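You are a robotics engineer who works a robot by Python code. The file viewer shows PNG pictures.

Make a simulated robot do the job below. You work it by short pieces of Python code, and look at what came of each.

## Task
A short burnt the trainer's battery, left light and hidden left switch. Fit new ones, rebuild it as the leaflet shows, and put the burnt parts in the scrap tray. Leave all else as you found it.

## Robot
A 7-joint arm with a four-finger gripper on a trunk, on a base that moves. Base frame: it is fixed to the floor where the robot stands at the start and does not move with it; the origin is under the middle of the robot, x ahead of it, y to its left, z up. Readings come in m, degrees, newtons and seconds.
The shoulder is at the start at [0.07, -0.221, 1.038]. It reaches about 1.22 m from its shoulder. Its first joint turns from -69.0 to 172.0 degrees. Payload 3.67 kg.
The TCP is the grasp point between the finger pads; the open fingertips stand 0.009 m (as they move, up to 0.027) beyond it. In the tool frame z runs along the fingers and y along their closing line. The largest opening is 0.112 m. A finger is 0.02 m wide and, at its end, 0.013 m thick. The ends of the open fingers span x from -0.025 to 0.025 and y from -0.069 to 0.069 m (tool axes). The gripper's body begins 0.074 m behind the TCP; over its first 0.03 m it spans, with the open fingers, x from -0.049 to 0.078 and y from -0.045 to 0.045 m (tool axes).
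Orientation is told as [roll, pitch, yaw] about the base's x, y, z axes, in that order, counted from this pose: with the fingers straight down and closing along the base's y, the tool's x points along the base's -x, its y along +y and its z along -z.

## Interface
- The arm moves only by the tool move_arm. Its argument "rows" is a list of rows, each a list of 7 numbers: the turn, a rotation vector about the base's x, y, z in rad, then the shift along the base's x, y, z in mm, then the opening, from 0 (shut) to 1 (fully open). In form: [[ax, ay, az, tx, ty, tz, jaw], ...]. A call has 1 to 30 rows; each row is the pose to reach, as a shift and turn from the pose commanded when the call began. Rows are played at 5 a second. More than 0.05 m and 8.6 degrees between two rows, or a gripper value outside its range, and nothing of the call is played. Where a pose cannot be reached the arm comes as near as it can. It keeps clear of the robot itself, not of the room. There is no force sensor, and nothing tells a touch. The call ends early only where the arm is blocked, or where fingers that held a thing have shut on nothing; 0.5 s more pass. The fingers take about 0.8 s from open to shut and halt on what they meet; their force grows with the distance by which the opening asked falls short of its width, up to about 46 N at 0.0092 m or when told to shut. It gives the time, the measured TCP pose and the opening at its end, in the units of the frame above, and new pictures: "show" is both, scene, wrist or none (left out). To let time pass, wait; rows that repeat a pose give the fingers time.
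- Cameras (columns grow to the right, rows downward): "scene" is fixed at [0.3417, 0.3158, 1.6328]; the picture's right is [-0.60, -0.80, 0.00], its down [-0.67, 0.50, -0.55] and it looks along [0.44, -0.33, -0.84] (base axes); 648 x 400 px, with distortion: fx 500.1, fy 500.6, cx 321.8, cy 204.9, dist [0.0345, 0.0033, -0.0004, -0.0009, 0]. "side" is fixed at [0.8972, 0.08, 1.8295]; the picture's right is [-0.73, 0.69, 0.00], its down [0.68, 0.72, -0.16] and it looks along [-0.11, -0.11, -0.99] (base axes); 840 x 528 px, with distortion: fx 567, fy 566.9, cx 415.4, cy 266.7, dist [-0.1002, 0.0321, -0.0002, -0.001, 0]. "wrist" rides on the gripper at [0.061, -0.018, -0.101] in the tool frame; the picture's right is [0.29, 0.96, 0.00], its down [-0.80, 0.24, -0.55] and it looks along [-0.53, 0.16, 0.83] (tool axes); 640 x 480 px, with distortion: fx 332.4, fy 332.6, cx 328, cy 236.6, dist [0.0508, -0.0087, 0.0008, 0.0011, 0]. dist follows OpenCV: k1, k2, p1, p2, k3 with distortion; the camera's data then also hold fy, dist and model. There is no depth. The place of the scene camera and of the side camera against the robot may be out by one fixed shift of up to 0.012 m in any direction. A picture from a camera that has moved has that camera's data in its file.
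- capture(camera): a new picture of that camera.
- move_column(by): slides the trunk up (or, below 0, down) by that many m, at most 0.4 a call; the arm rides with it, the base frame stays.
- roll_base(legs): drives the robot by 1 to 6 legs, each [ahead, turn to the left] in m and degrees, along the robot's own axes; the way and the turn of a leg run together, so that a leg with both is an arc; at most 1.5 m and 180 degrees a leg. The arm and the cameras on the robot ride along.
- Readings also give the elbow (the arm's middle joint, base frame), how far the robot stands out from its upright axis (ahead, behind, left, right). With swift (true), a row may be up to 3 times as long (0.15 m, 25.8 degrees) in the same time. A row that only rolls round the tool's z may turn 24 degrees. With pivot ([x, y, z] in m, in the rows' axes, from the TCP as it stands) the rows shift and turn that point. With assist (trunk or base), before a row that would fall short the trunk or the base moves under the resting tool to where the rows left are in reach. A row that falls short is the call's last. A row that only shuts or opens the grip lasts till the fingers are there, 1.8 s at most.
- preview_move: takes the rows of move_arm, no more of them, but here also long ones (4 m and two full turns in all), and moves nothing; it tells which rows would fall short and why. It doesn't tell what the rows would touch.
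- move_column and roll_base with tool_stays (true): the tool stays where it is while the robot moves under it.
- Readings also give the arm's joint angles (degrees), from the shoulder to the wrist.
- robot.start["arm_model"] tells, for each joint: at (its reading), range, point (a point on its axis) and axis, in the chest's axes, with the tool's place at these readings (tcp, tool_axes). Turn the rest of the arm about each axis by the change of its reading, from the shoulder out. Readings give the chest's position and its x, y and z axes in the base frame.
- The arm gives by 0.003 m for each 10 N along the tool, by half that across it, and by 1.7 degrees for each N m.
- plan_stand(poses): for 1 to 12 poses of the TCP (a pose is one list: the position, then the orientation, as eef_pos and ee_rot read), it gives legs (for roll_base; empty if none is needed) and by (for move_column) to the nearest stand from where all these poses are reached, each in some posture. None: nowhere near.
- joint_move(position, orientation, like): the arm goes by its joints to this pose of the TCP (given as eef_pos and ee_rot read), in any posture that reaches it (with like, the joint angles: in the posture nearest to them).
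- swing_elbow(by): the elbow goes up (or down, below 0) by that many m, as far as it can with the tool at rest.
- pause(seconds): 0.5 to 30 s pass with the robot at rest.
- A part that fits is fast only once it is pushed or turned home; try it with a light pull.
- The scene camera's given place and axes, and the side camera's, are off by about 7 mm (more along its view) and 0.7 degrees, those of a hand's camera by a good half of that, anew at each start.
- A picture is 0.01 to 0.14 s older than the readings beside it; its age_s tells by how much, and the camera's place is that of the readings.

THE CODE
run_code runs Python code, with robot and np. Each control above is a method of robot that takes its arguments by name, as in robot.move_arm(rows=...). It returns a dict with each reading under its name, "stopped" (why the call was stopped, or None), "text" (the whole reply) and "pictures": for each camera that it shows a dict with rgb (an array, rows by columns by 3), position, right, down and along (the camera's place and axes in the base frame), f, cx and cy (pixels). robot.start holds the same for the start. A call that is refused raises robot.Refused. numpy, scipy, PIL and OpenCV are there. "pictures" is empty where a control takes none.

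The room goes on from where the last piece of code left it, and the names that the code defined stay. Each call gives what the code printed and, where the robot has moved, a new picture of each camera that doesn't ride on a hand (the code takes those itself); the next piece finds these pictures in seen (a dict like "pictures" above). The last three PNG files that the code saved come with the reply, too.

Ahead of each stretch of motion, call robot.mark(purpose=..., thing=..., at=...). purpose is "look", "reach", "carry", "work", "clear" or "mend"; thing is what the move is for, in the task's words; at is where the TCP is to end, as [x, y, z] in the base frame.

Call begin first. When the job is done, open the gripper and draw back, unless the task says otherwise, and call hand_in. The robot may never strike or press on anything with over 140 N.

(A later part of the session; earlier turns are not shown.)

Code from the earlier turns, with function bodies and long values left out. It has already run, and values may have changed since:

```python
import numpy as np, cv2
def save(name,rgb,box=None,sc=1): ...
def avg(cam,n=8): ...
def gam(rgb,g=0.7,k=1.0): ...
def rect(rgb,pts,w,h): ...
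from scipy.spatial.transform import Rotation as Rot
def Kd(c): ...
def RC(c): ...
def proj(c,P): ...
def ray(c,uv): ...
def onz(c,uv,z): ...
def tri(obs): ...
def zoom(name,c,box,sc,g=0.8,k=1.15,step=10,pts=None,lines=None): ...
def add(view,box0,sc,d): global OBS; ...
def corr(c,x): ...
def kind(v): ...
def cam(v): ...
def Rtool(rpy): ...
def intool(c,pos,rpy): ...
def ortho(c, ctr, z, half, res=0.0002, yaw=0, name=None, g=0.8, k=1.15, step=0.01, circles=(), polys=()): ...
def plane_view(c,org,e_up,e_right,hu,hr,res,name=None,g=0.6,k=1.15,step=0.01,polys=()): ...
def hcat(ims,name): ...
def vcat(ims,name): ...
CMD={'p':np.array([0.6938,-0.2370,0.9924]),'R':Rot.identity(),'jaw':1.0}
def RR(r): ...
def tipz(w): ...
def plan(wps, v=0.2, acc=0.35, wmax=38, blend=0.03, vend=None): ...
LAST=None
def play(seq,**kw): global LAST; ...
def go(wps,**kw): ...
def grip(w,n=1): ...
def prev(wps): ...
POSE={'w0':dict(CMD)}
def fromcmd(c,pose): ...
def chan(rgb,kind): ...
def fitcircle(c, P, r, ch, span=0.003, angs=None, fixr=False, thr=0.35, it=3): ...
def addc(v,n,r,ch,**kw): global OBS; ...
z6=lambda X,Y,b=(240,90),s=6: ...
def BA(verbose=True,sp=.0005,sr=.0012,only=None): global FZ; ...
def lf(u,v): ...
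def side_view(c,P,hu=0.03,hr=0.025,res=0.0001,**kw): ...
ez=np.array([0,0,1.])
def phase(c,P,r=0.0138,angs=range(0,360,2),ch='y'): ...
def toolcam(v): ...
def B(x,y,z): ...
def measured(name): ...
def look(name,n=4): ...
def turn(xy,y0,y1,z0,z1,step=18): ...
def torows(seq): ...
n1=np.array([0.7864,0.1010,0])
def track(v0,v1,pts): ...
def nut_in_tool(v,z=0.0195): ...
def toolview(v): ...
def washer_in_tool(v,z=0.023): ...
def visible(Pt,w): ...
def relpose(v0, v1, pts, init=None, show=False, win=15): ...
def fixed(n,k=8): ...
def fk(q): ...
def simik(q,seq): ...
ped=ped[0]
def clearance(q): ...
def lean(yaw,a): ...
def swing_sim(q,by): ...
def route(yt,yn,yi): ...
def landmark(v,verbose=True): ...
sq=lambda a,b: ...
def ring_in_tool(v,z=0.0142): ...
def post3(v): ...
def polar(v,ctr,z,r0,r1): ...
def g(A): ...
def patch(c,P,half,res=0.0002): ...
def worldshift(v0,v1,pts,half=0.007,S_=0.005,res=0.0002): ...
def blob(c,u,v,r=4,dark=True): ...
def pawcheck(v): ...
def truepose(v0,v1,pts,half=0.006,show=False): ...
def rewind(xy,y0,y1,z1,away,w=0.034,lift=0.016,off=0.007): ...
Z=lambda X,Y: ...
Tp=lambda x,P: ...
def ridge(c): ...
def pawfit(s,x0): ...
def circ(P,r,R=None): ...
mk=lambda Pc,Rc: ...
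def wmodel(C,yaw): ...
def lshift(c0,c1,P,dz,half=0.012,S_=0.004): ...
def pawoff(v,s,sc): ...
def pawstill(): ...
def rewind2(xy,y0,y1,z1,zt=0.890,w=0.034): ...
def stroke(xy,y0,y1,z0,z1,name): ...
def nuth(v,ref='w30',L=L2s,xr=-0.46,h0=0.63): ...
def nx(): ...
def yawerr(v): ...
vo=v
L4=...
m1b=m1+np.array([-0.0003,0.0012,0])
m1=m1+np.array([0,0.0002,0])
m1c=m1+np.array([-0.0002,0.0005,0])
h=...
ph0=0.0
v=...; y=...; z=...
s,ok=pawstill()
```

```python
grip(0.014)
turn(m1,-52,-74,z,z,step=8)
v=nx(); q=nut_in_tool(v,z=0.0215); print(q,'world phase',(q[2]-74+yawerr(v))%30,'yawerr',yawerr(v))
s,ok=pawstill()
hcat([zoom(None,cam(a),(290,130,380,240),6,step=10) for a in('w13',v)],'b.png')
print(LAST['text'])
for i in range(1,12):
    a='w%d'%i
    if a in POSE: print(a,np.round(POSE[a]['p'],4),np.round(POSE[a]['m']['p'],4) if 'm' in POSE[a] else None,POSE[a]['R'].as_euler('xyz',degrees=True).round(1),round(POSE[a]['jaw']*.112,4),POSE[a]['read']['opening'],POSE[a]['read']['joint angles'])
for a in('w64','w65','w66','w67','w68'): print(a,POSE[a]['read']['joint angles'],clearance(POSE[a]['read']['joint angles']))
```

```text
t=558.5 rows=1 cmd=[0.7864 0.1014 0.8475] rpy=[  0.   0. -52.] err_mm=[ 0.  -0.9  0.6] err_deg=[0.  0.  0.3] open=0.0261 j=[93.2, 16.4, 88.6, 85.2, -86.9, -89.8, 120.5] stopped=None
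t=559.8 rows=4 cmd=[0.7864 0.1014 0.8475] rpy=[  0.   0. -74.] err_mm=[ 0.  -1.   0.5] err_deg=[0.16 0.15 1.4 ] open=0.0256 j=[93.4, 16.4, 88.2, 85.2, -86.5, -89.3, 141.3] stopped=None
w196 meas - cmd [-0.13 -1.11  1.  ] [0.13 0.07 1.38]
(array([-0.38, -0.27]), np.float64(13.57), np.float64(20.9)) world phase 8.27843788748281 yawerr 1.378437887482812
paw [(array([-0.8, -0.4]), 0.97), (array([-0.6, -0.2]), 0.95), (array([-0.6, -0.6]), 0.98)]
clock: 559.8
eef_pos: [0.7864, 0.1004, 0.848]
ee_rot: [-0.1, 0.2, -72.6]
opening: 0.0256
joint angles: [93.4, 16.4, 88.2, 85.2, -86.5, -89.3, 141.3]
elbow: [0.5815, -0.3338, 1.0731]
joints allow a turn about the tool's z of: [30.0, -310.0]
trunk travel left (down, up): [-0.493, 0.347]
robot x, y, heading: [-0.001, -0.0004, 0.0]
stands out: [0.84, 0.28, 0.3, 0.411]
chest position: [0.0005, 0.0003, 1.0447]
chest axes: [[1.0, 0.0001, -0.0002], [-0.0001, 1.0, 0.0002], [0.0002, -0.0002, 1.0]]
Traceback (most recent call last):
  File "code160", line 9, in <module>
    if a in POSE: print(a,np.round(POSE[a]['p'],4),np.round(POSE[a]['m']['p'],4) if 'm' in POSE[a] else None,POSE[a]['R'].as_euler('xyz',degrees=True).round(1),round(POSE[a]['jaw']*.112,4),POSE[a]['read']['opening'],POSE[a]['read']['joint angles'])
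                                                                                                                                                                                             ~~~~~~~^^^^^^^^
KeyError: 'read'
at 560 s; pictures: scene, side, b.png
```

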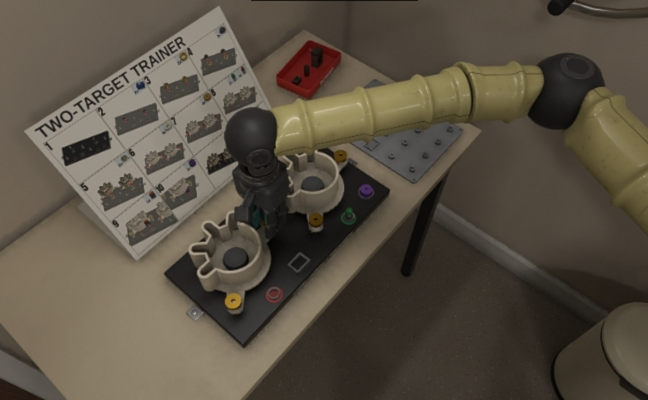

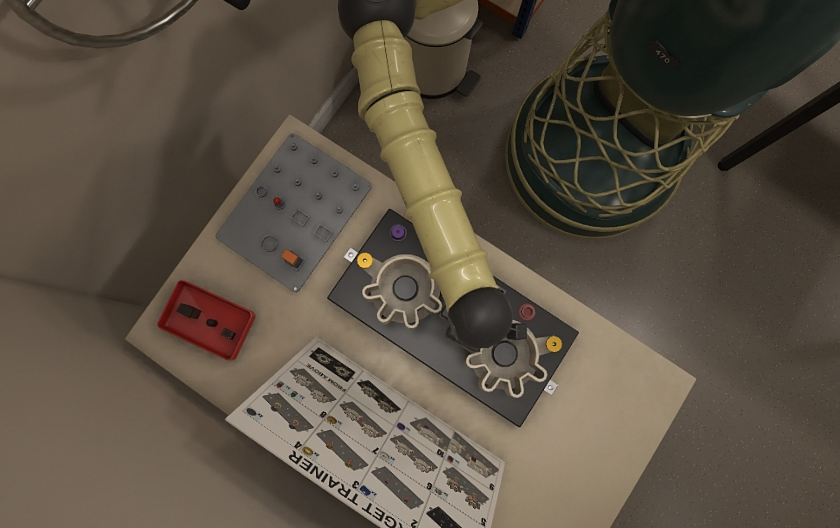

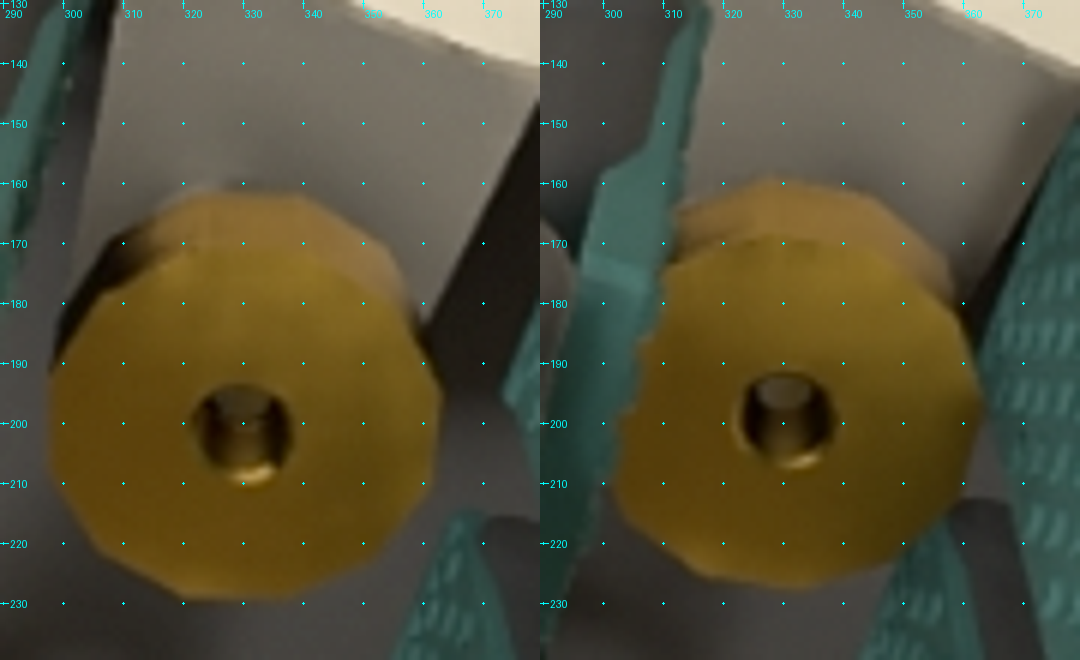

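```python
robot.mark(purpose='clear',thing='inner nut',at=[0.7864,0.1014,0.92])
play([(CMD['p'],RR(-73),0.033/0.112)]); v=nx(); print(phase(cam(v),n1+ez*0.8263)); vi=v
for i in range(1,12):
    a='w%d'%i
    if a in POSE: print(a,np.round(POSE[a]['p'],4),np.round(POSE[a]['m']['p'],4) if 'm' in POSE[a] else None,POSE[a]['R'].as_euler('xyz',degrees=True).round(1),round(POSE[a]['jaw']*.112,4),POSE[a].get('read',{}).get('joint angles'))
for a in('w64','w66','w68'): print(a,POSE[a]['read']['joint angles'],clearance(POSE[a]['read']['joint angles']))
pl=np.array([0.878,-0.3165,0]); q0=np.array(LAST['joint angles'])
seq=plan([(m1+ez*0.925,None,None),((0.85,-0.19,0.92),0,0.028),(pl+ez*0.885,12.95,None),(pl+ez*0.845,None,None)],v=0.2,acc=0.3,blend=0.025)
for by in(0,0.1,0.15,0.2,0.25):
    qs=simik(swing_sim(q0,by),seq); print(by,round(min(clearance(x)[0] for x in qs),3),np.round(qs[-1]),np.round(clearance(qs[-1])[1],3))
qa=simik(q0,[(m1+ez*0.93,CMD['R'],0)])[-1]; qb=simik(swing_sim(q0,0.22),seq[:-3])[-1]
for f in np.linspace(0,1,11):
    q=qa+(qb-qa)*f; P,R,pts,ax=fk(q); print(round(f,1),np.round(P,3),Rot.from_matrix(R).as_euler('xyz',degrees=True).round(0),round(clearance(q)[0],3))
hcat([zoom(None,cam(a),(240,90,440,280),3,step=20) for a in('w7','w9','w10')],'b.png')
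```

```text
t=560.6 rows=1 cmd=[0.7864 0.1014 0.8475] rpy=[  0.   0. -73.] err_mm=[ 0.8 -1.1  1.3] err_deg=[0.16 0.15 0.2 ] open=0.0326 j=[93.5, 16.4, 88.1, 85.1, -86.4, -89.3, 141.5] stopped=None
w197 meas - cmd [ 0.78 -0.54  1.04] [0.11 0.12 0.16]
(array([0.7862, 0.1018]), np.float64(0.013553363964510682), np.float64(8.796715800298527), np.int64(170))
w1 [0.7012 0.0939 0.9   ] [0.7009 0.093  0.8992] [ 0.  0. 13.] 0.046 None
w2 [0.6996 0.0956 0.832 ] [0.7007 0.095  0.832 ] [ 0.  0. 13.] 0.042 [140.2, -14.2, 23.4, 99.1, -7.4, -39.4, 19.8]
w3 [0.6996 0.0956 0.832 ] [0.7009 0.095  0.8318] [ 0.  0. 13.] 0.018 [140.2, -14.2, 23.4, 99.1, -7.4, -39.4, 19.8]
w4 [0.6996 0.0956 0.925 ] [0.6994 0.0955 0.9254] [ 0.  0. 13.] 0.018 [146.8, -11.7, 25.4, 97.9, -6.4, -47.5, 19.0]
w5 [ 1.1263 -0.2754  0.865 ] [ 1.1279 -0.2756  0.8656] [ -0. -19.  22.] 0.018 [102.6, 8.7, 21.0, 23.1, -14.9, -63.8, -24.4]
w6 [0.87 0.01 0.97] [0.8704 0.0105 0.9712] [ -0. -24.  22.] 0.08 [142.6, -2.7, 19.4, 90.7, -13.7, -29.6, 3.7]
w7 [0.6777 0.1642 0.865 ] [0.6786 0.1647 0.8644] [-0.   0.  12.9] 0.032 [140.3, -13.4, 32.3, 96.5, -16.0, -44.2, 31.9]
w8 [0.6775 0.1639 0.8195] [0.678  0.1639 0.82  ] [ 0.   0.  12.9] 0.028 [137.3, -15.1, 30.7, 96.8, -16.3, -40.6, 32.1]
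w9 [0.6775 0.1639 0.8195] [0.6779 0.1636 0.8197] [ 0.   0.  12.9] 0.003 [137.4, -15.1, 30.7, 96.8, -16.3, -40.6, 32.1]
w10 [0.6775 0.1639 0.875 ] [0.6785 0.1628 0.8761] [ 0.   0.  12.9] 0.003 [141.3, -13.3, 32.4, 96.4, -15.1, -45.3, 31.2]
w11 [ 1.0964 -0.2364  0.868 ] [ 1.0954 -0.2359  0.8682] [ -0. -17.  22.] 0.026 [109.2, 10.8, 26.0, 38.8, -24.3, -58.4, -16.3]
w64 [95.5, 13.7, 70.1, 30.9, -69.9, -72.1, -96.6] (np.float64(0.2003961118047294), array([ 0.5826, -0.3109,  1.0749]))
w66 [122.4, 18.2, 13.7, 66.5, -25.0, -58.9, -120.6] (np.float64(0.15422493027029754), array([ 0.5088, -0.3752,  1.2743]))
w68 [119.9, 18.2, 13.8, 66.1, -25.1, -56.8, -120.6] (np.float64(0.14178871822406866), array([ 0.5187, -0.3752,  1.255 ]))
0 0.067 [ 92.  45.  91.  80. -89. -92.  22.] [ 0.464 -0.562  1.049]
0.1 0.071 [102.  44.  74.  80. -80. -84.  21.] [ 0.463 -0.557  1.109]
0.15 0.079 [107.  43.  66.  80. -75. -80.  20.] [ 0.463 -0.548  1.141]
0.2 0.091 [112.  40.  56.  80. -70. -75.  19.] [ 0.463 -0.535  1.176]
0.25 0.109 [118.  37.  45.  80. -62. -70.  16.] [ 0.464 -0.511  1.218]
0.0 [0.786 0.101 0.93 ] [  0.   0. -73.] 0.219
0.1 [0.802 0.067 0.923] [ -0.  -1. -64.] 0.213
0.2 [0.817 0.031 0.916] [ -1.  -1. -55.] 0.211
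0.3 [ 0.831 -0.007  0.911] [ -2.  -1. -46.] 0.211
0.4 [ 0.843 -0.046  0.906] [ -2.  -1. -38.] 0.208
0.5 [ 0.854 -0.087  0.902] [ -2.  -1. -29.] 0.202
0.6 [ 0.863 -0.129  0.899] [ -2.  -0. -21.] 0.193
0.7 [ 0.869 -0.173  0.896] [ -2.   0. -13.] 0.181
0.8 [ 0.874 -0.217  0.893] [-1.  0. -4.] 0.165
0.9 [ 0.876 -0.261  0.89 ] [-1.  0.  4.] 0.145
1.0 [ 0.876 -0.306  0.887] [ 0. -0. 12.] 0.124
at 561 s; pictures: scene, side, b.png
```

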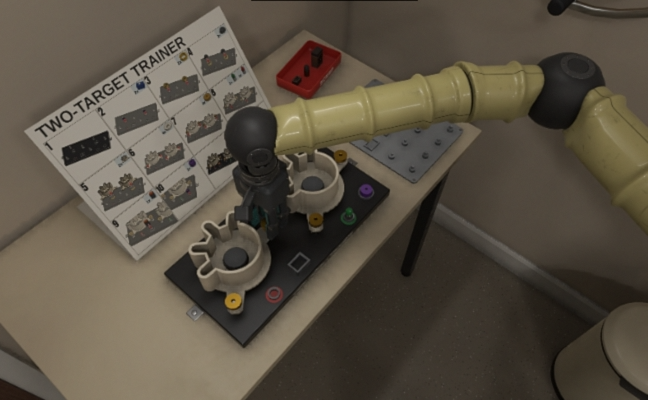

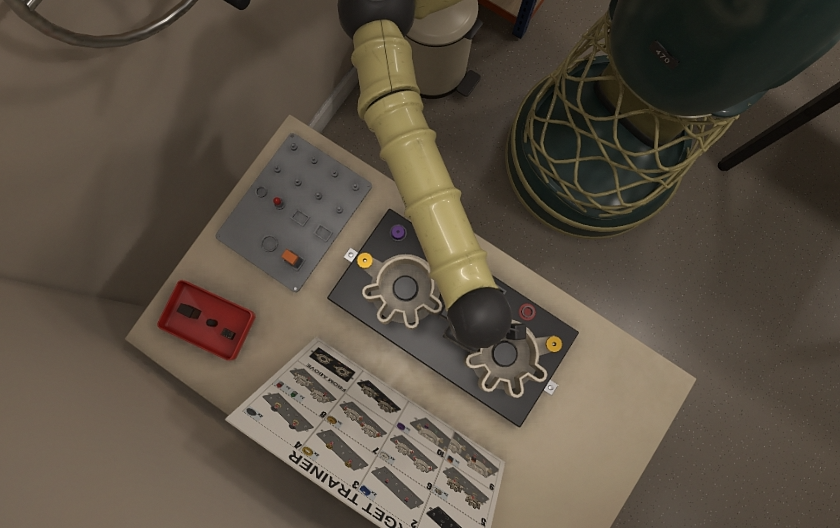

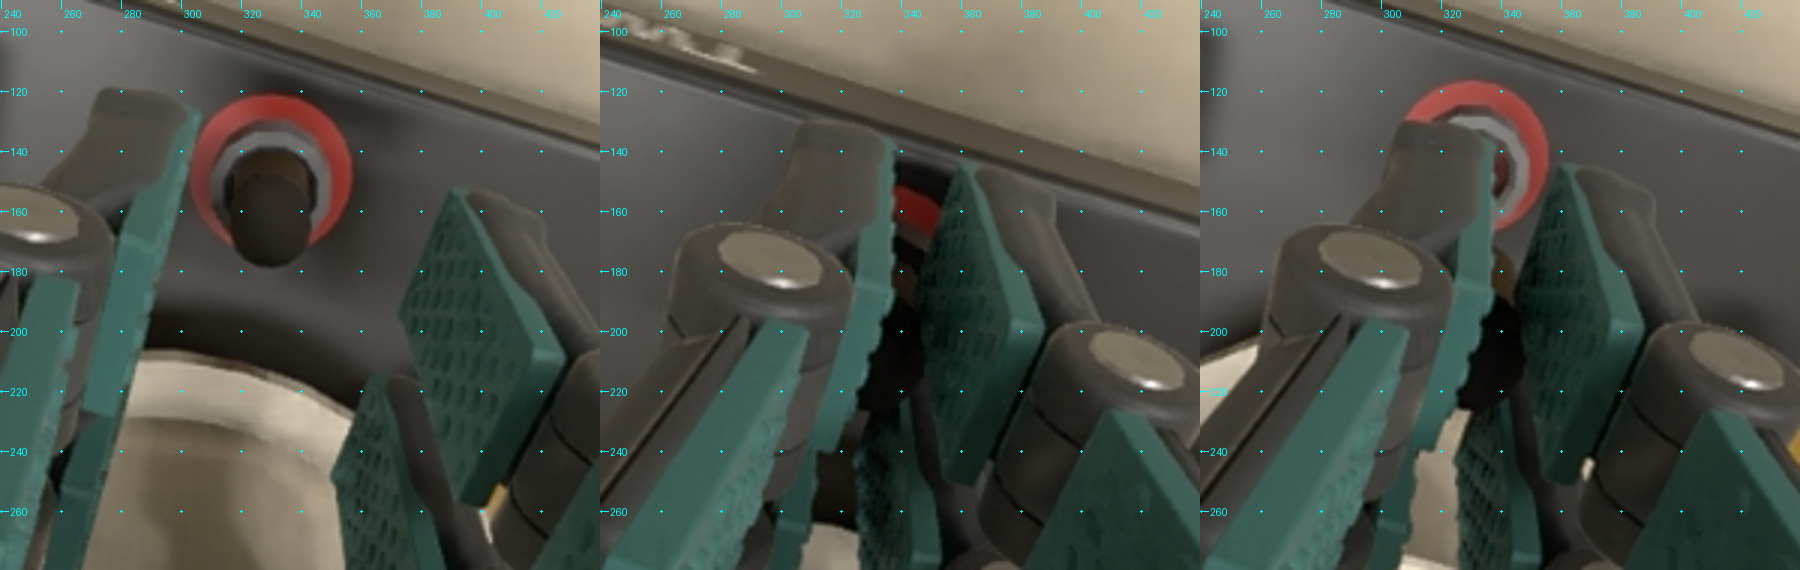

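```python
for by in(0.28,0.30,0.32,0.34):
    q1=swing_sim(qa,by); qs=simik(q1,seq[4:]); print(by,np.round(q1),np.round(clearance(q1)[1],3),round(min(clearance(x)[0] for x in qs),3),np.round(qs[-1]),np.round(clearance(qs[-1])[1],3))
go([(m1+ez*0.925,None,None)],v=0.15)
r=robot.swing_elbow(by=0.31); LAST=r; print(r['text'])
seq=plan([((0.85,-0.19,0.92),0,0.028),(pl+ez*0.885,12.95,None),(pl+ez*0.80,None,None)],v=0.2,acc=0.3,blend=0.025)
qs=simik(LAST['joint angles'],seq); print(round(min(clearance(x)[0] for x in qs),3),np.round(qs[-1]),np.round(clearance(qs[-1])[1],3))
```

```text
0.28 [137.  -7.  30.  84. -19. -56. 110.] [ 0.446 -0.142  1.39 ] 0.134 [124.  31.  33.  80. -51. -63.  11.] [ 0.468 -0.471  1.265]
0.3 [141. -16.  18.  84.   0. -54.  97.] [ 0.411 -0.067  1.401] 0.159 [128.  24.  21.  80. -37. -57.   4.] [ 0.472 -0.418  1.305]
0.32 [141. -16.  18.  84.   0. -54.  97.] [ 0.411 -0.067  1.401] 0.159 [128.  24.  21.  80. -37. -57.   4.] [ 0.472 -0.418  1.305]
0.34 [141. -16.  18.  84.   0. -54.  97.] [ 0.411 -0.067  1.401] 0.159 [128.  24.  21.  80. -37. -57.   4.] [ 0.472 -0.418  1.305]
t=562.1 rows=5 cmd=[0.7864 0.1014 0.925 ] rpy=[  0.   0. -73.] err_mm=[ 1.3 -0.5  1. ] err_deg=[0.16 0.15 0.2 ] open=0.0326 j=[97.4, 16.2, 91.2, 84.0, -83.1, -93.9, 141.1] stopped=None
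clock: 565.0
eef_pos: [0.7858, 0.1001, 0.926]
ee_rot: [-0.1, 0.3, -72.8]
opening: 0.0326
joint angles: [137.7, -10.0, 25.4, 84.0, -11.9, -54.3, 105.4]
elbow: [0.4342, -0.1189, 1.3971]
out of reach, approached as far as the arm can: row 1
trunk travel left (down, up): [-0.493, 0.347]
robot x, y, heading: [-0.001, -0.0004, 0.0]
stands out: [0.856, 0.28, 0.3, 0.3]
chest position: [-0.0003, 0.0001, 1.0436]
chest axes: [[1.0, -0.0001, -0.0002], [0.0001, 1.0, -0.0001], [0.0002, 0.0001, 1.0]]
0.126 [122.  28.  28.  80. -47. -57.  10.] [ 0.482 -0.452  1.26 ]
at 565 s; pictures: scene, side
```

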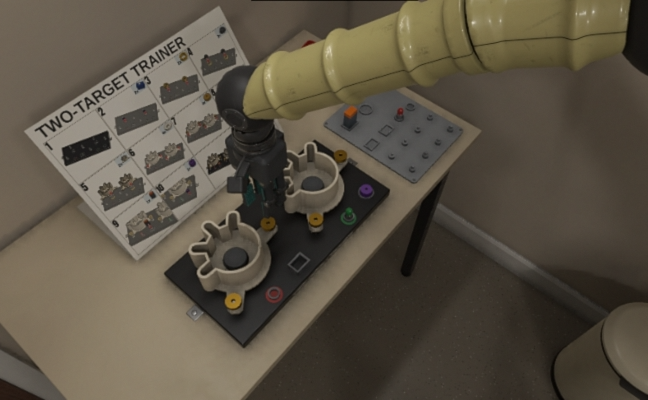

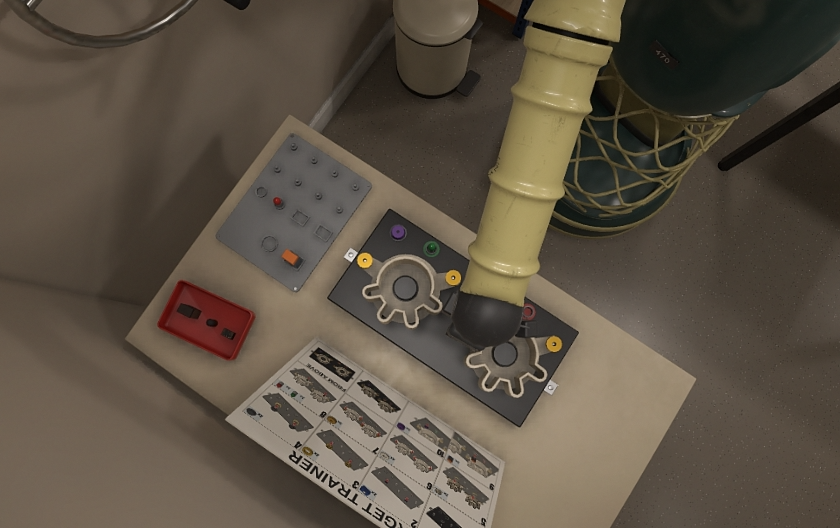

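```python
for yw in(-90,-73,-45,13):
    seq=plan([((0.85,-0.19,0.92),(yw*3-73)/4,0.028),(pl+ez*0.885,yw,None),(pl+ez*0.80,None,None)],v=0.2,acc=0.3,blend=0.025)
    qs=simik(LAST['joint angles'],seq); print(yw,round(min(clearance(x)[0] for x in qs),3),np.round(qs[-1]),np.round(clearance(qs[-1])[1],3))
s=fixed('side',16); sc=fixed('scene',16); SP,SCP=s,sc
hcat([zoom(None,s,(255,180,320,280),8,step=10),zoom(None,sc,(335,90,420,140),10,step=10)],'a.png')
hcat([zoom(None,s,(0,0,420,300),2,step=50),zoom(None,sc,(350,0,648,300),2,step=50)],'b.png')
print(ped,proj(s,ped),proj(sc,ped))
```

```text
-90 0.173 [127.  14.   7.  80. -18. -49.  95.] [ 0.496 -0.341  1.314]
-73 0.166 [127.  16.  10.  80. -24. -50.  82.] [ 0.494 -0.362  1.308]
-45 0.153 [126.  21.  16.  80. -32. -52.  59.] [ 0.49  -0.394  1.295]
13 0.126 [122.  28.  28.  80. -47. -57.   9.] [ 0.482 -0.451  1.26 ]
[ 0.72   -0.4877  1.0692] [[240.1664   3.4233]] [[553.2088   9.3594]]
at 565 s; pictures: a.png, b.png
```

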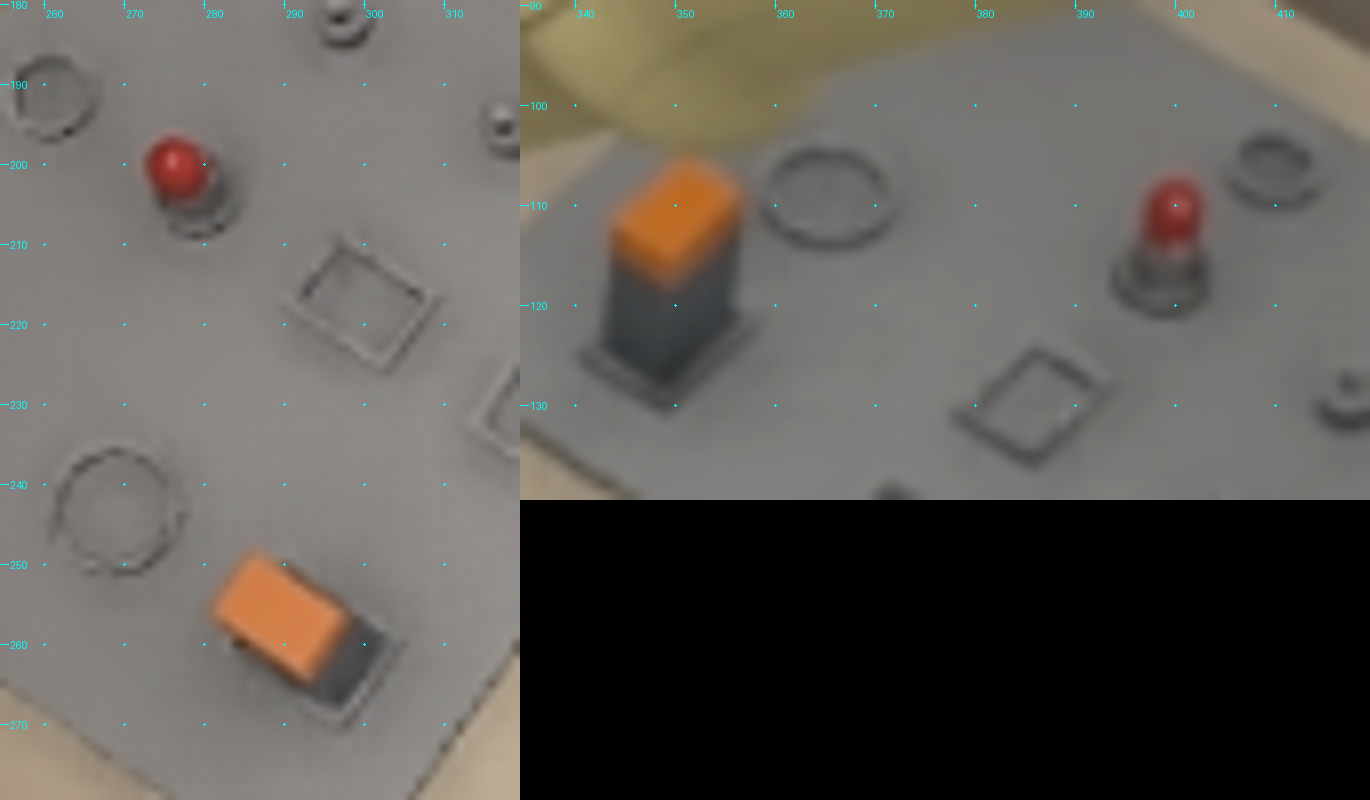

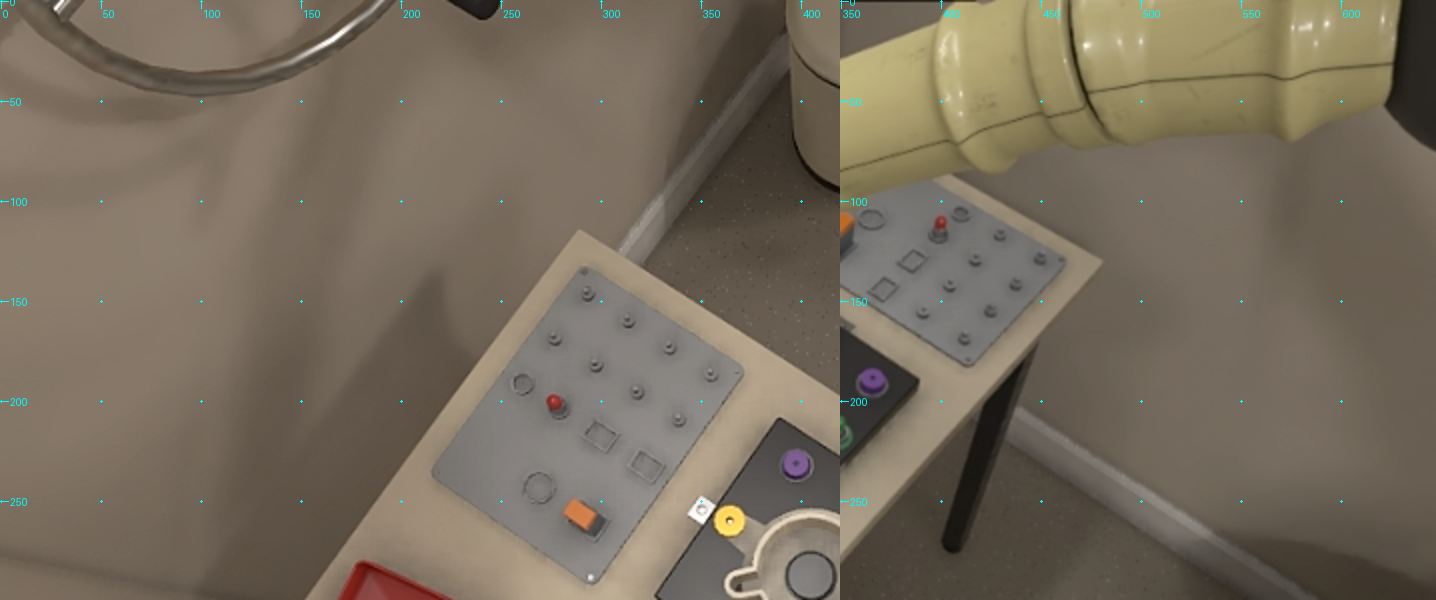

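```python
print(tri([(s,np.array([276.4,200.2])),(sc,np.array([400.0,110.3]))]))
robot.mark(purpose='reach',thing='new red light',at=[0.878,-0.3165,0.802])
go([((0.85,-0.19,0.92),None,0.032),(pl+ez*0.885,None,None),(pl+ez*0.847,None,None)],v=0.2,acc=0.3,blend=0.025)
v=nx(); c=cam(v); print(clearance(LAST['joint angles'])); vl=v
M=[circ(pl+ez*z,r) for z,r in((0.7667,0.011),(0.785,0.007),(0.791,0.007))]
hcat([zoom(None,cam('w7'),(280,105,380,205),8,step=10),zoom(None,c,(280,105,380,205),8,step=10)],'b.png')
zoom('a.png',c,(0,0,640,480),2,step=40)
```

```text
(array([ 0.8775, -0.3166,  0.7901]), [array([0., 0.]), array([ 0., -0.])])
t=568.6 rows=16 cmd=[ 0.878  -0.3165  0.847 ] rpy=[  0.   0. -73.] err_mm=[ 0.8 -2.   1. ] err_deg=[0.16 0.15 0.2 ] open=0.0326 j=[129.5, 16.8, 10.5, 79.8, -23.6, -52.8, 81.5] stopped=None
w198 meas - cmd [ 0.07 -2.02  1.34] [0.09 0.07 0.14]
(np.float64(0.17614455162239656), array([ 0.4788, -0.365 ,  1.3283]))
at 569 s; pictures: scene, side, b.png, a.png
```

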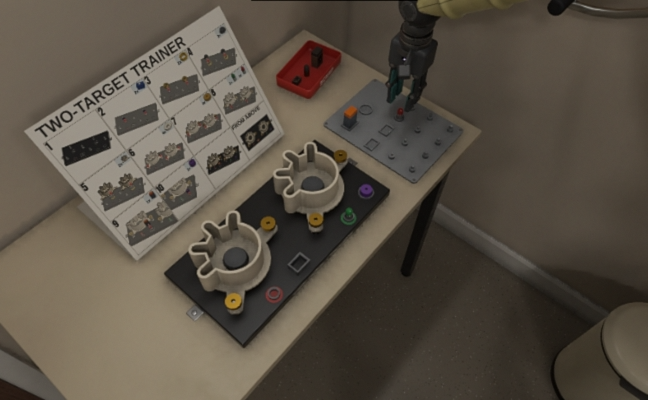

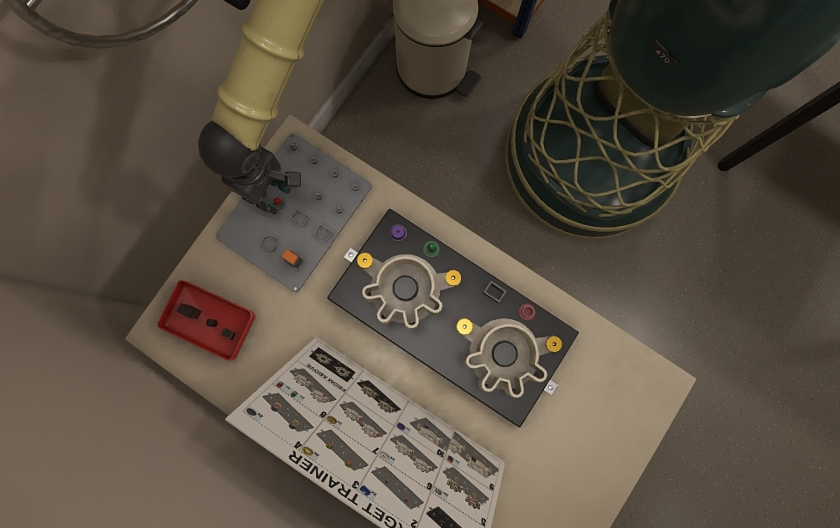

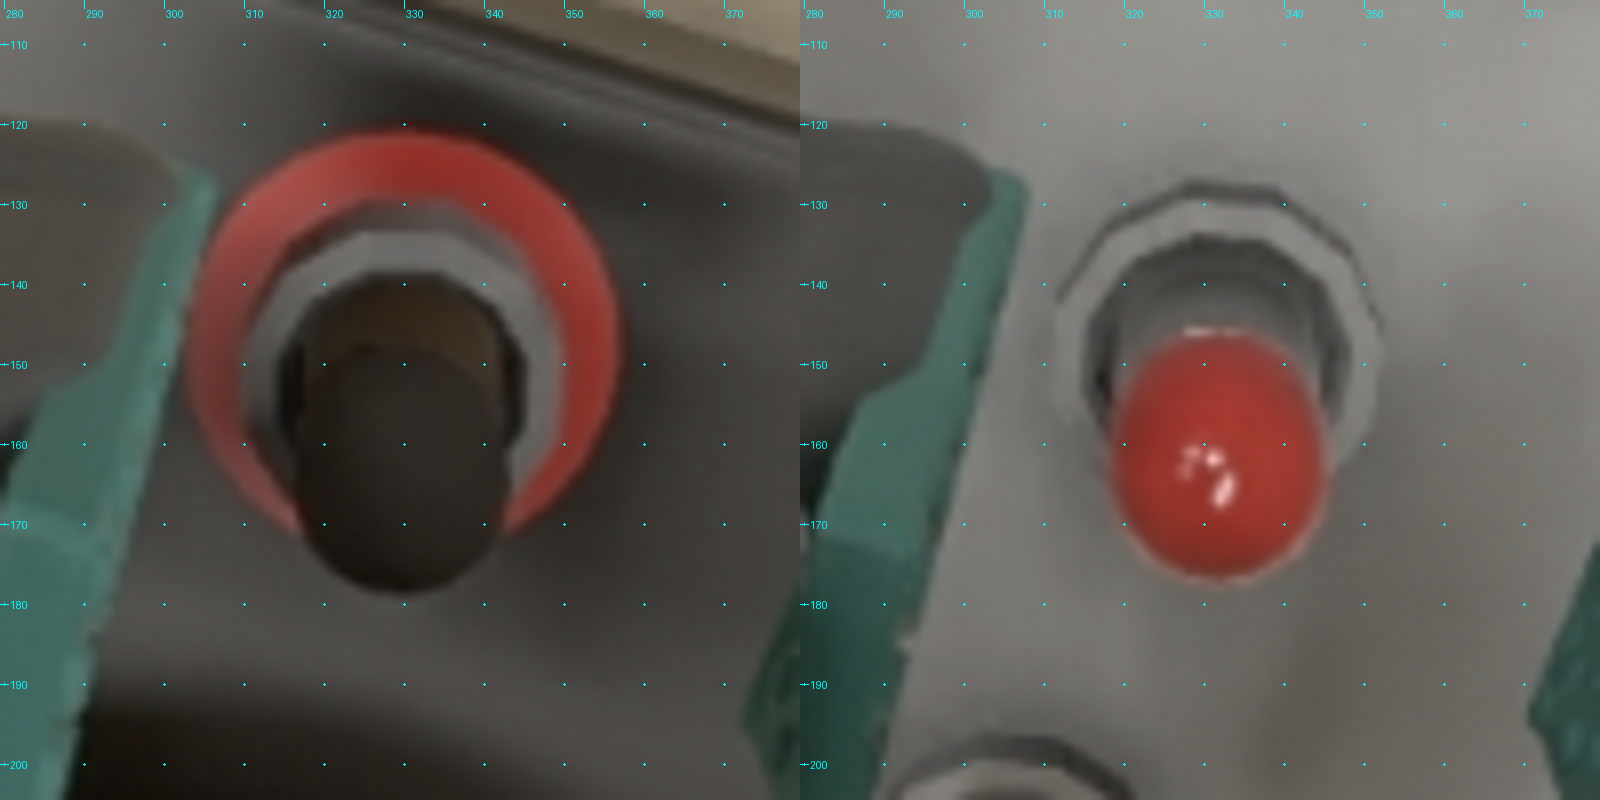

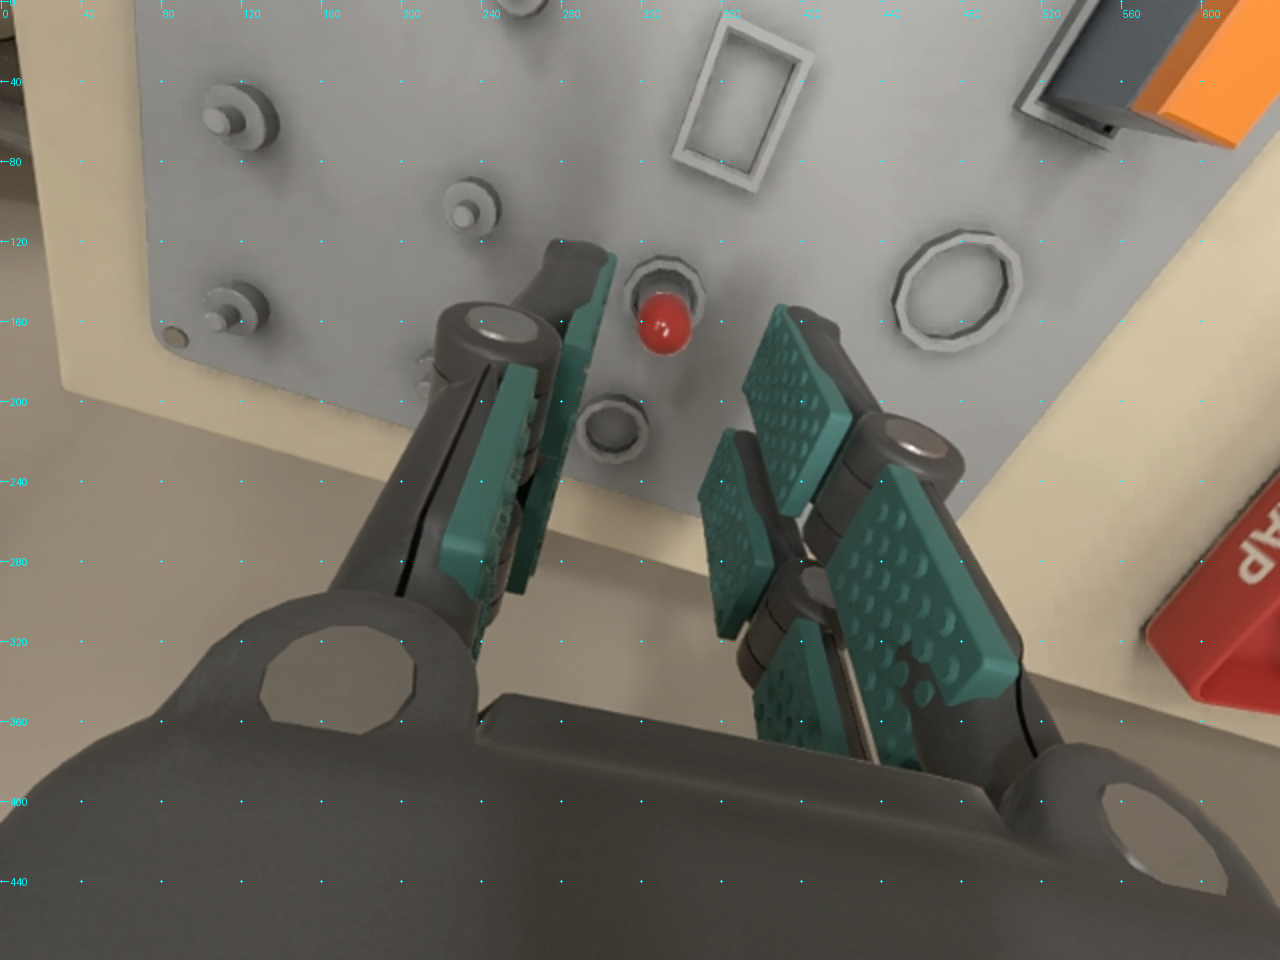

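```python
pl2=pl+np.array([0.0,0.0012,0])
go([(pl2+ez*0.83,None,0.028),(pl2+ez*0.8025,None,None)],v=0.08,blend=0.005)
v=nx(); c=cam(v); vl2=v
hcat([zoom(None,cam('w8'),(280,140,380,240),8,step=10),zoom(None,c,(280,140,380,240),8,step=10)],'b.png')
```

```text
t=569.8 rows=4 cmd=[ 0.878  -0.3153  0.8025] rpy=[  0.   0. -73.] err_mm=[ 0.  -2.2  0.9] err_deg=[0.26 0.18 0.2 ] open=0.0272 j=[126.4, 16.3, 10.0, 79.7, -23.3, -49.6, 81.4] stopped=None
w199 meas - cmd [ 0.77 -2.03  1.36] [0.19 0.16 0.12]
at 570 s; pictures: scene, side, b.png
```

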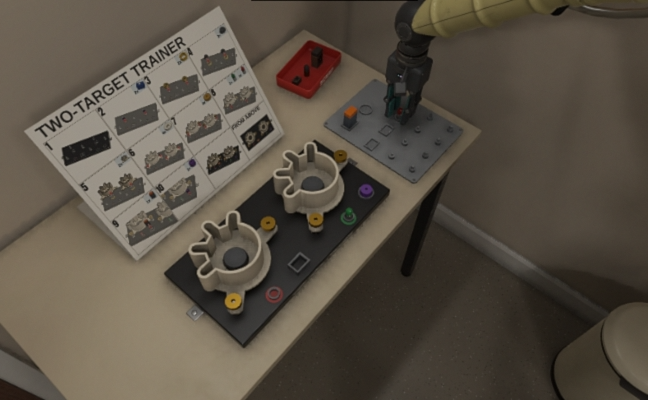

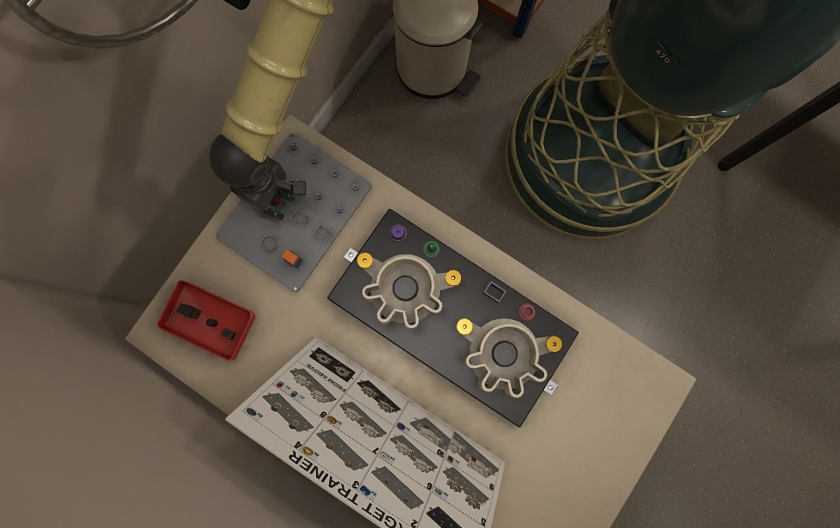

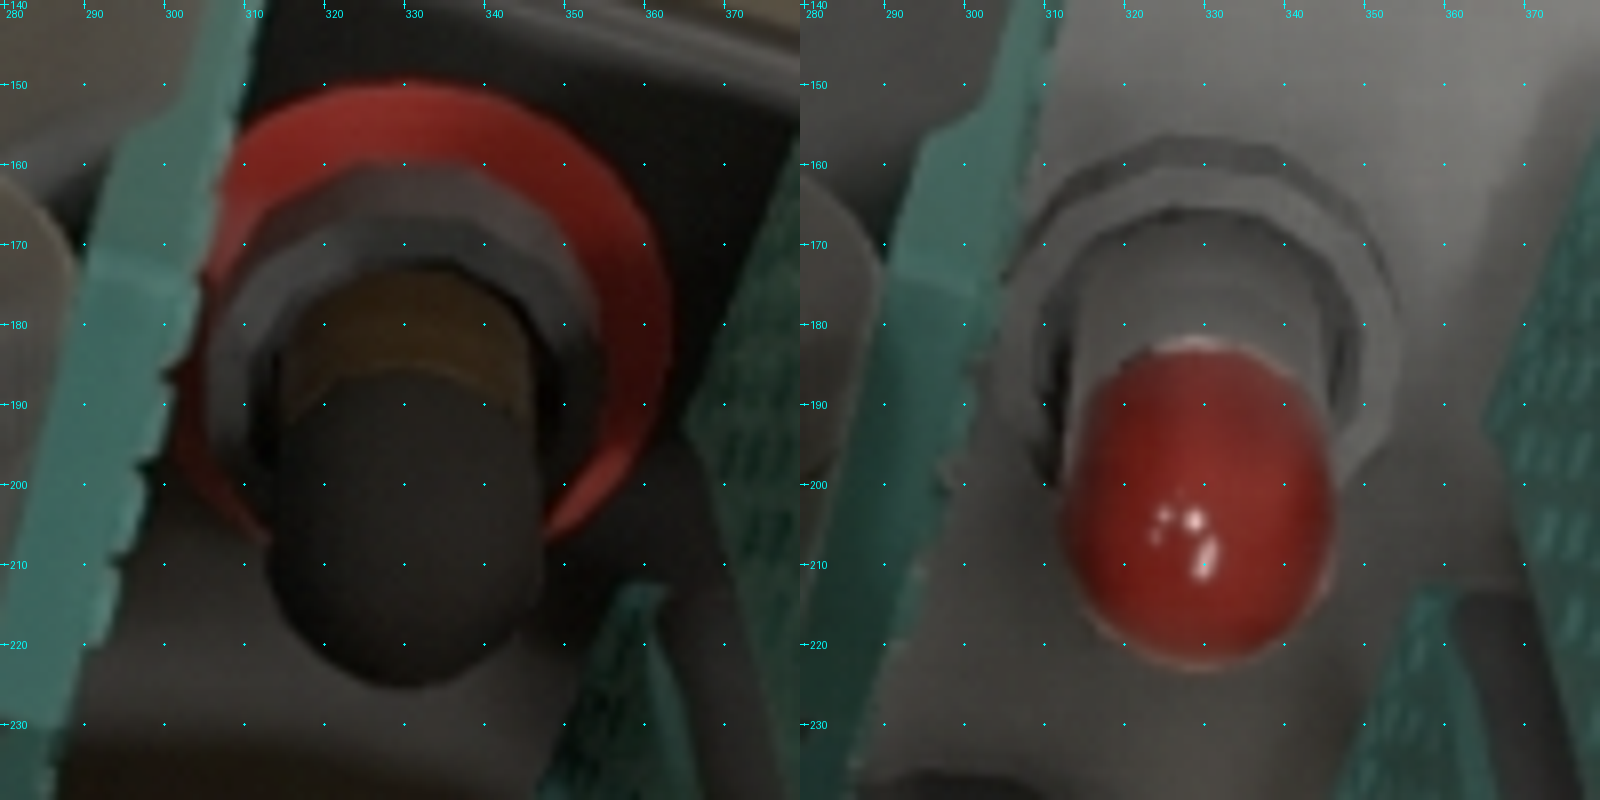

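```python
grip(0.003); v=nx(); vg=v
assert 0.0075<LAST['opening']<0.0105
robot.mark(purpose='carry',thing='new red light',at=[0.6775,0.1639,0.821])
gl=np.array([0.6775,0.1639,0])
go([(pl2+ez*0.885,None,None),((0.825,-0.19,0.922),-55,None),(gl+ez*0.92,12.95,None),(gl+ez*0.838,None,None)],v=0.2,acc=0.25,blend=0.026)
v=nx(); c=cam(v); vh=v
for a in('w7','w10',v): print(a,np.round(landmark(a,False)*1000,2),np.round(POSE[a]['m']['p'],4))
hcat([zoom(None,cam(a),(290,120,390,240),5,step=10,g=0.6) for a in('w9',vg,v)],'b.png')
hcat([zoom(None,cam(a),(0,0,640,480),1.5,step=40) for a in('w9',v)],'a.png')
```

```text
t=570.4 rows=1 cmd=[ 0.878  -0.3153  0.8025] rpy=[  0.   0. -73.] err_mm=[-0.4 -1.9  0.5] err_deg=[0.1  0.03 0.2 ] open=0.0093 j=[126.5, 16.1, 9.9, 79.9, -23.3, -49.3, 81.5] stopped=None
w200 meas - cmd [ 0.17 -1.11  1.3 ] [0.08 0.03 0.17]
t=575.2 rows=22 cmd=[0.6775 0.1639 0.838 ] rpy=[ 0.   0.  12.9] err_mm=[-0.1  0.4  0.4] err_deg=[ 0.01  0.41 -0.15] open=0.0093 j=[130.8, -4.9, 41.6, 96.6, -38.2, -47.9, 48.1] stopped=None
w201 meas - cmd [ 0.37  0.19 -0.33] [ 0.02  0.27 -0.13]
w7 [0.05 0.04 0.  ] [0.6786 0.1647 0.8644]
w10 [ 0.03 -0.17  0.  ] [0.6785 0.1628 0.8761]
w201 [-7.11  0.99  0.  ] [0.6779 0.1641 0.8377]
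at 575 s; pictures: scene, side, b.png, a.png
```

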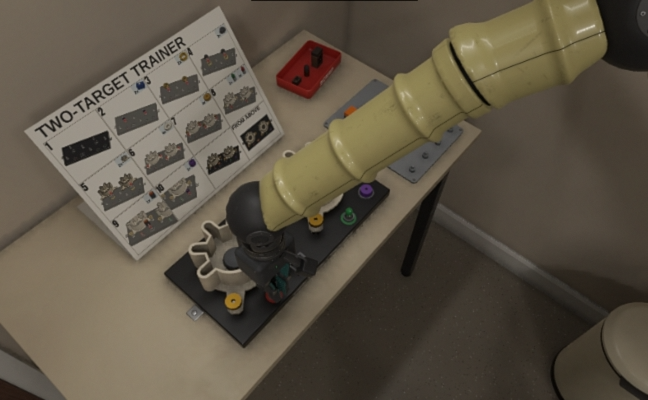

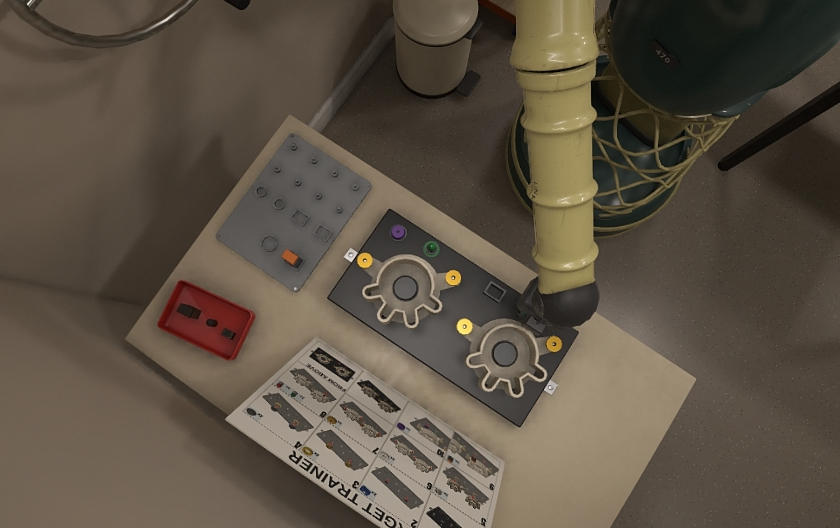

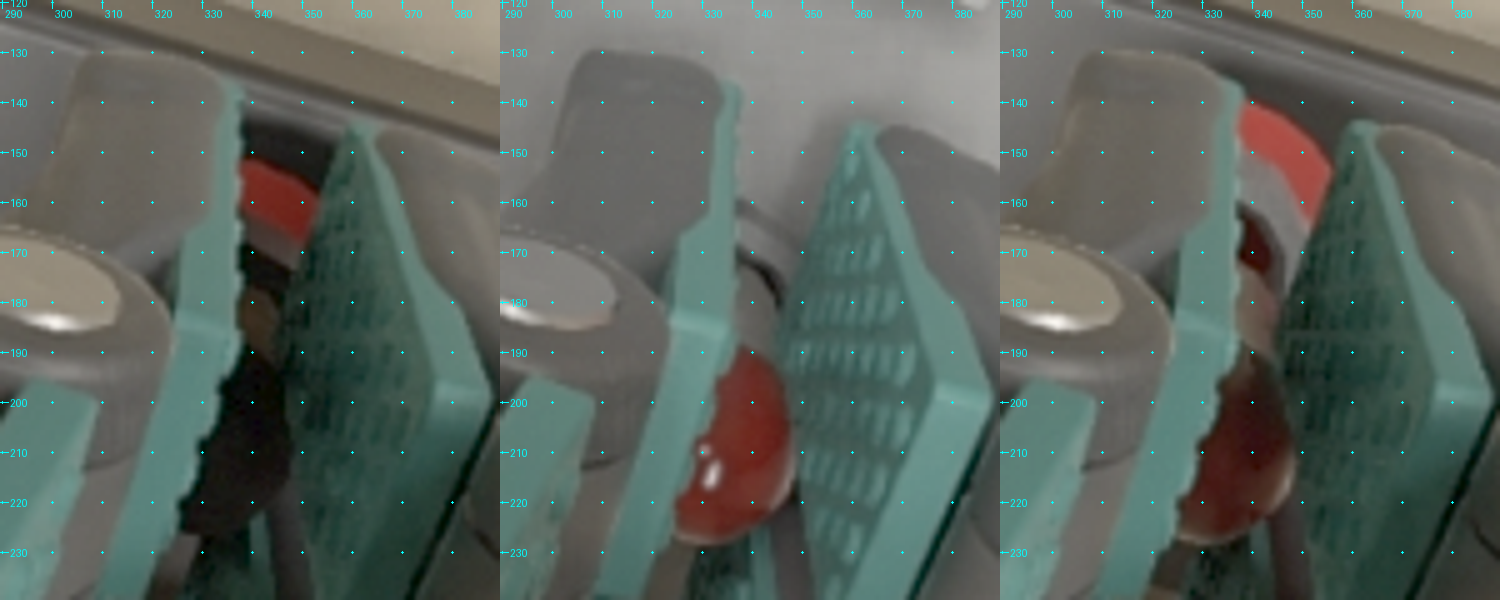

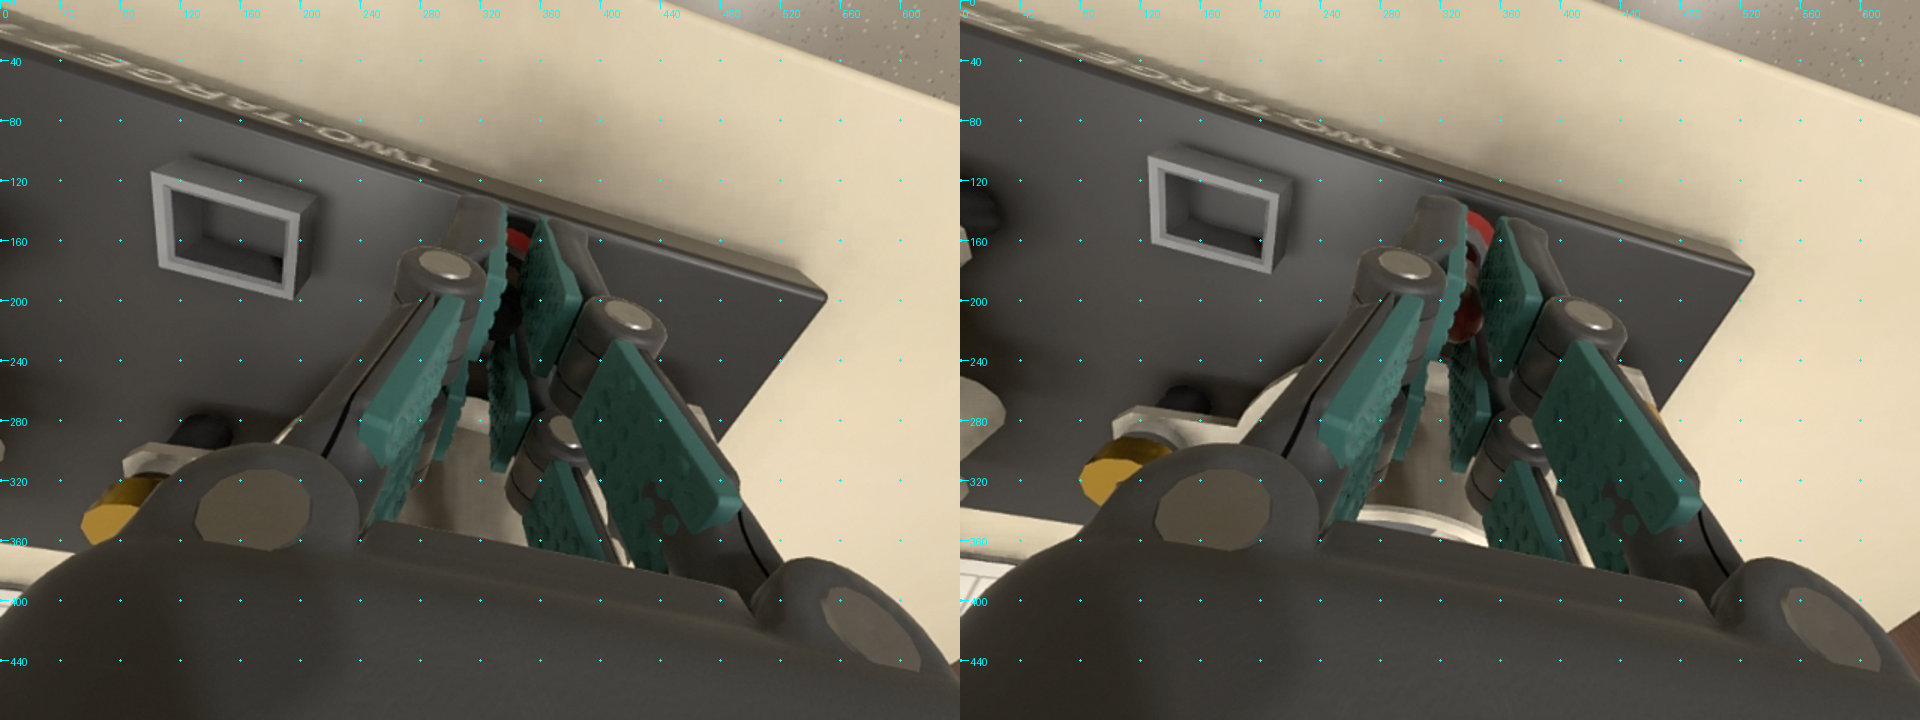

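```python
LP=[(101,114,0.797),(199,142,0.797),(195,199,0.797),(106,177,0.797),(551,198,0.7812),(85,298,0.8068)]
try:
    t=truepose('w9','w201',LP,show=True)
except Exception as e: print(e)
a=zoom(None,cam('w9'),(0,0,640,480),1.5,step=50)
b=zoom(None,cam('w201'),(0,0,640,480),1.5,step=50)
hcat([a,b],'a.png')
a=zoom(None,cam('w8'),(0,0,640,480),1.5,step=50)
b=zoom(None,cam('w10'),(0,0,640,480),1.5,step=50)
hcat([a,b],'b.png')
for v in ['w8','w9','w10','w200','w201']: print(v,POSE[v]['m']['p'],POSE[v]['p'])
```

```text
[ 0.  -0.  -0.2 -0.1 -0.2 -0.2 -0.  -0.2 -0.   0.2  1.   0.8]
w201 true tcp [0.6776 0.1638 0.8381] minus w9 [-0.3   0.2  18.46] rot [-0.03 -0.01 -0.04] 6 3.6
w8 [0.678  0.1639 0.82  ] [0.6775 0.1639 0.8195]
w9 [0.6779 0.1636 0.8197] [0.6775 0.1639 0.8195]
w10 [0.6785 0.1628 0.8761] [0.6775 0.1639 0.875 ]
w200 [ 0.8782 -0.3164  0.8038] [ 0.878  -0.3153  0.8025]
w201 [0.6779 0.1641 0.8377] [0.6775 0.1639 0.838 ]
at 575 s; pictures: a.png, b.png
```

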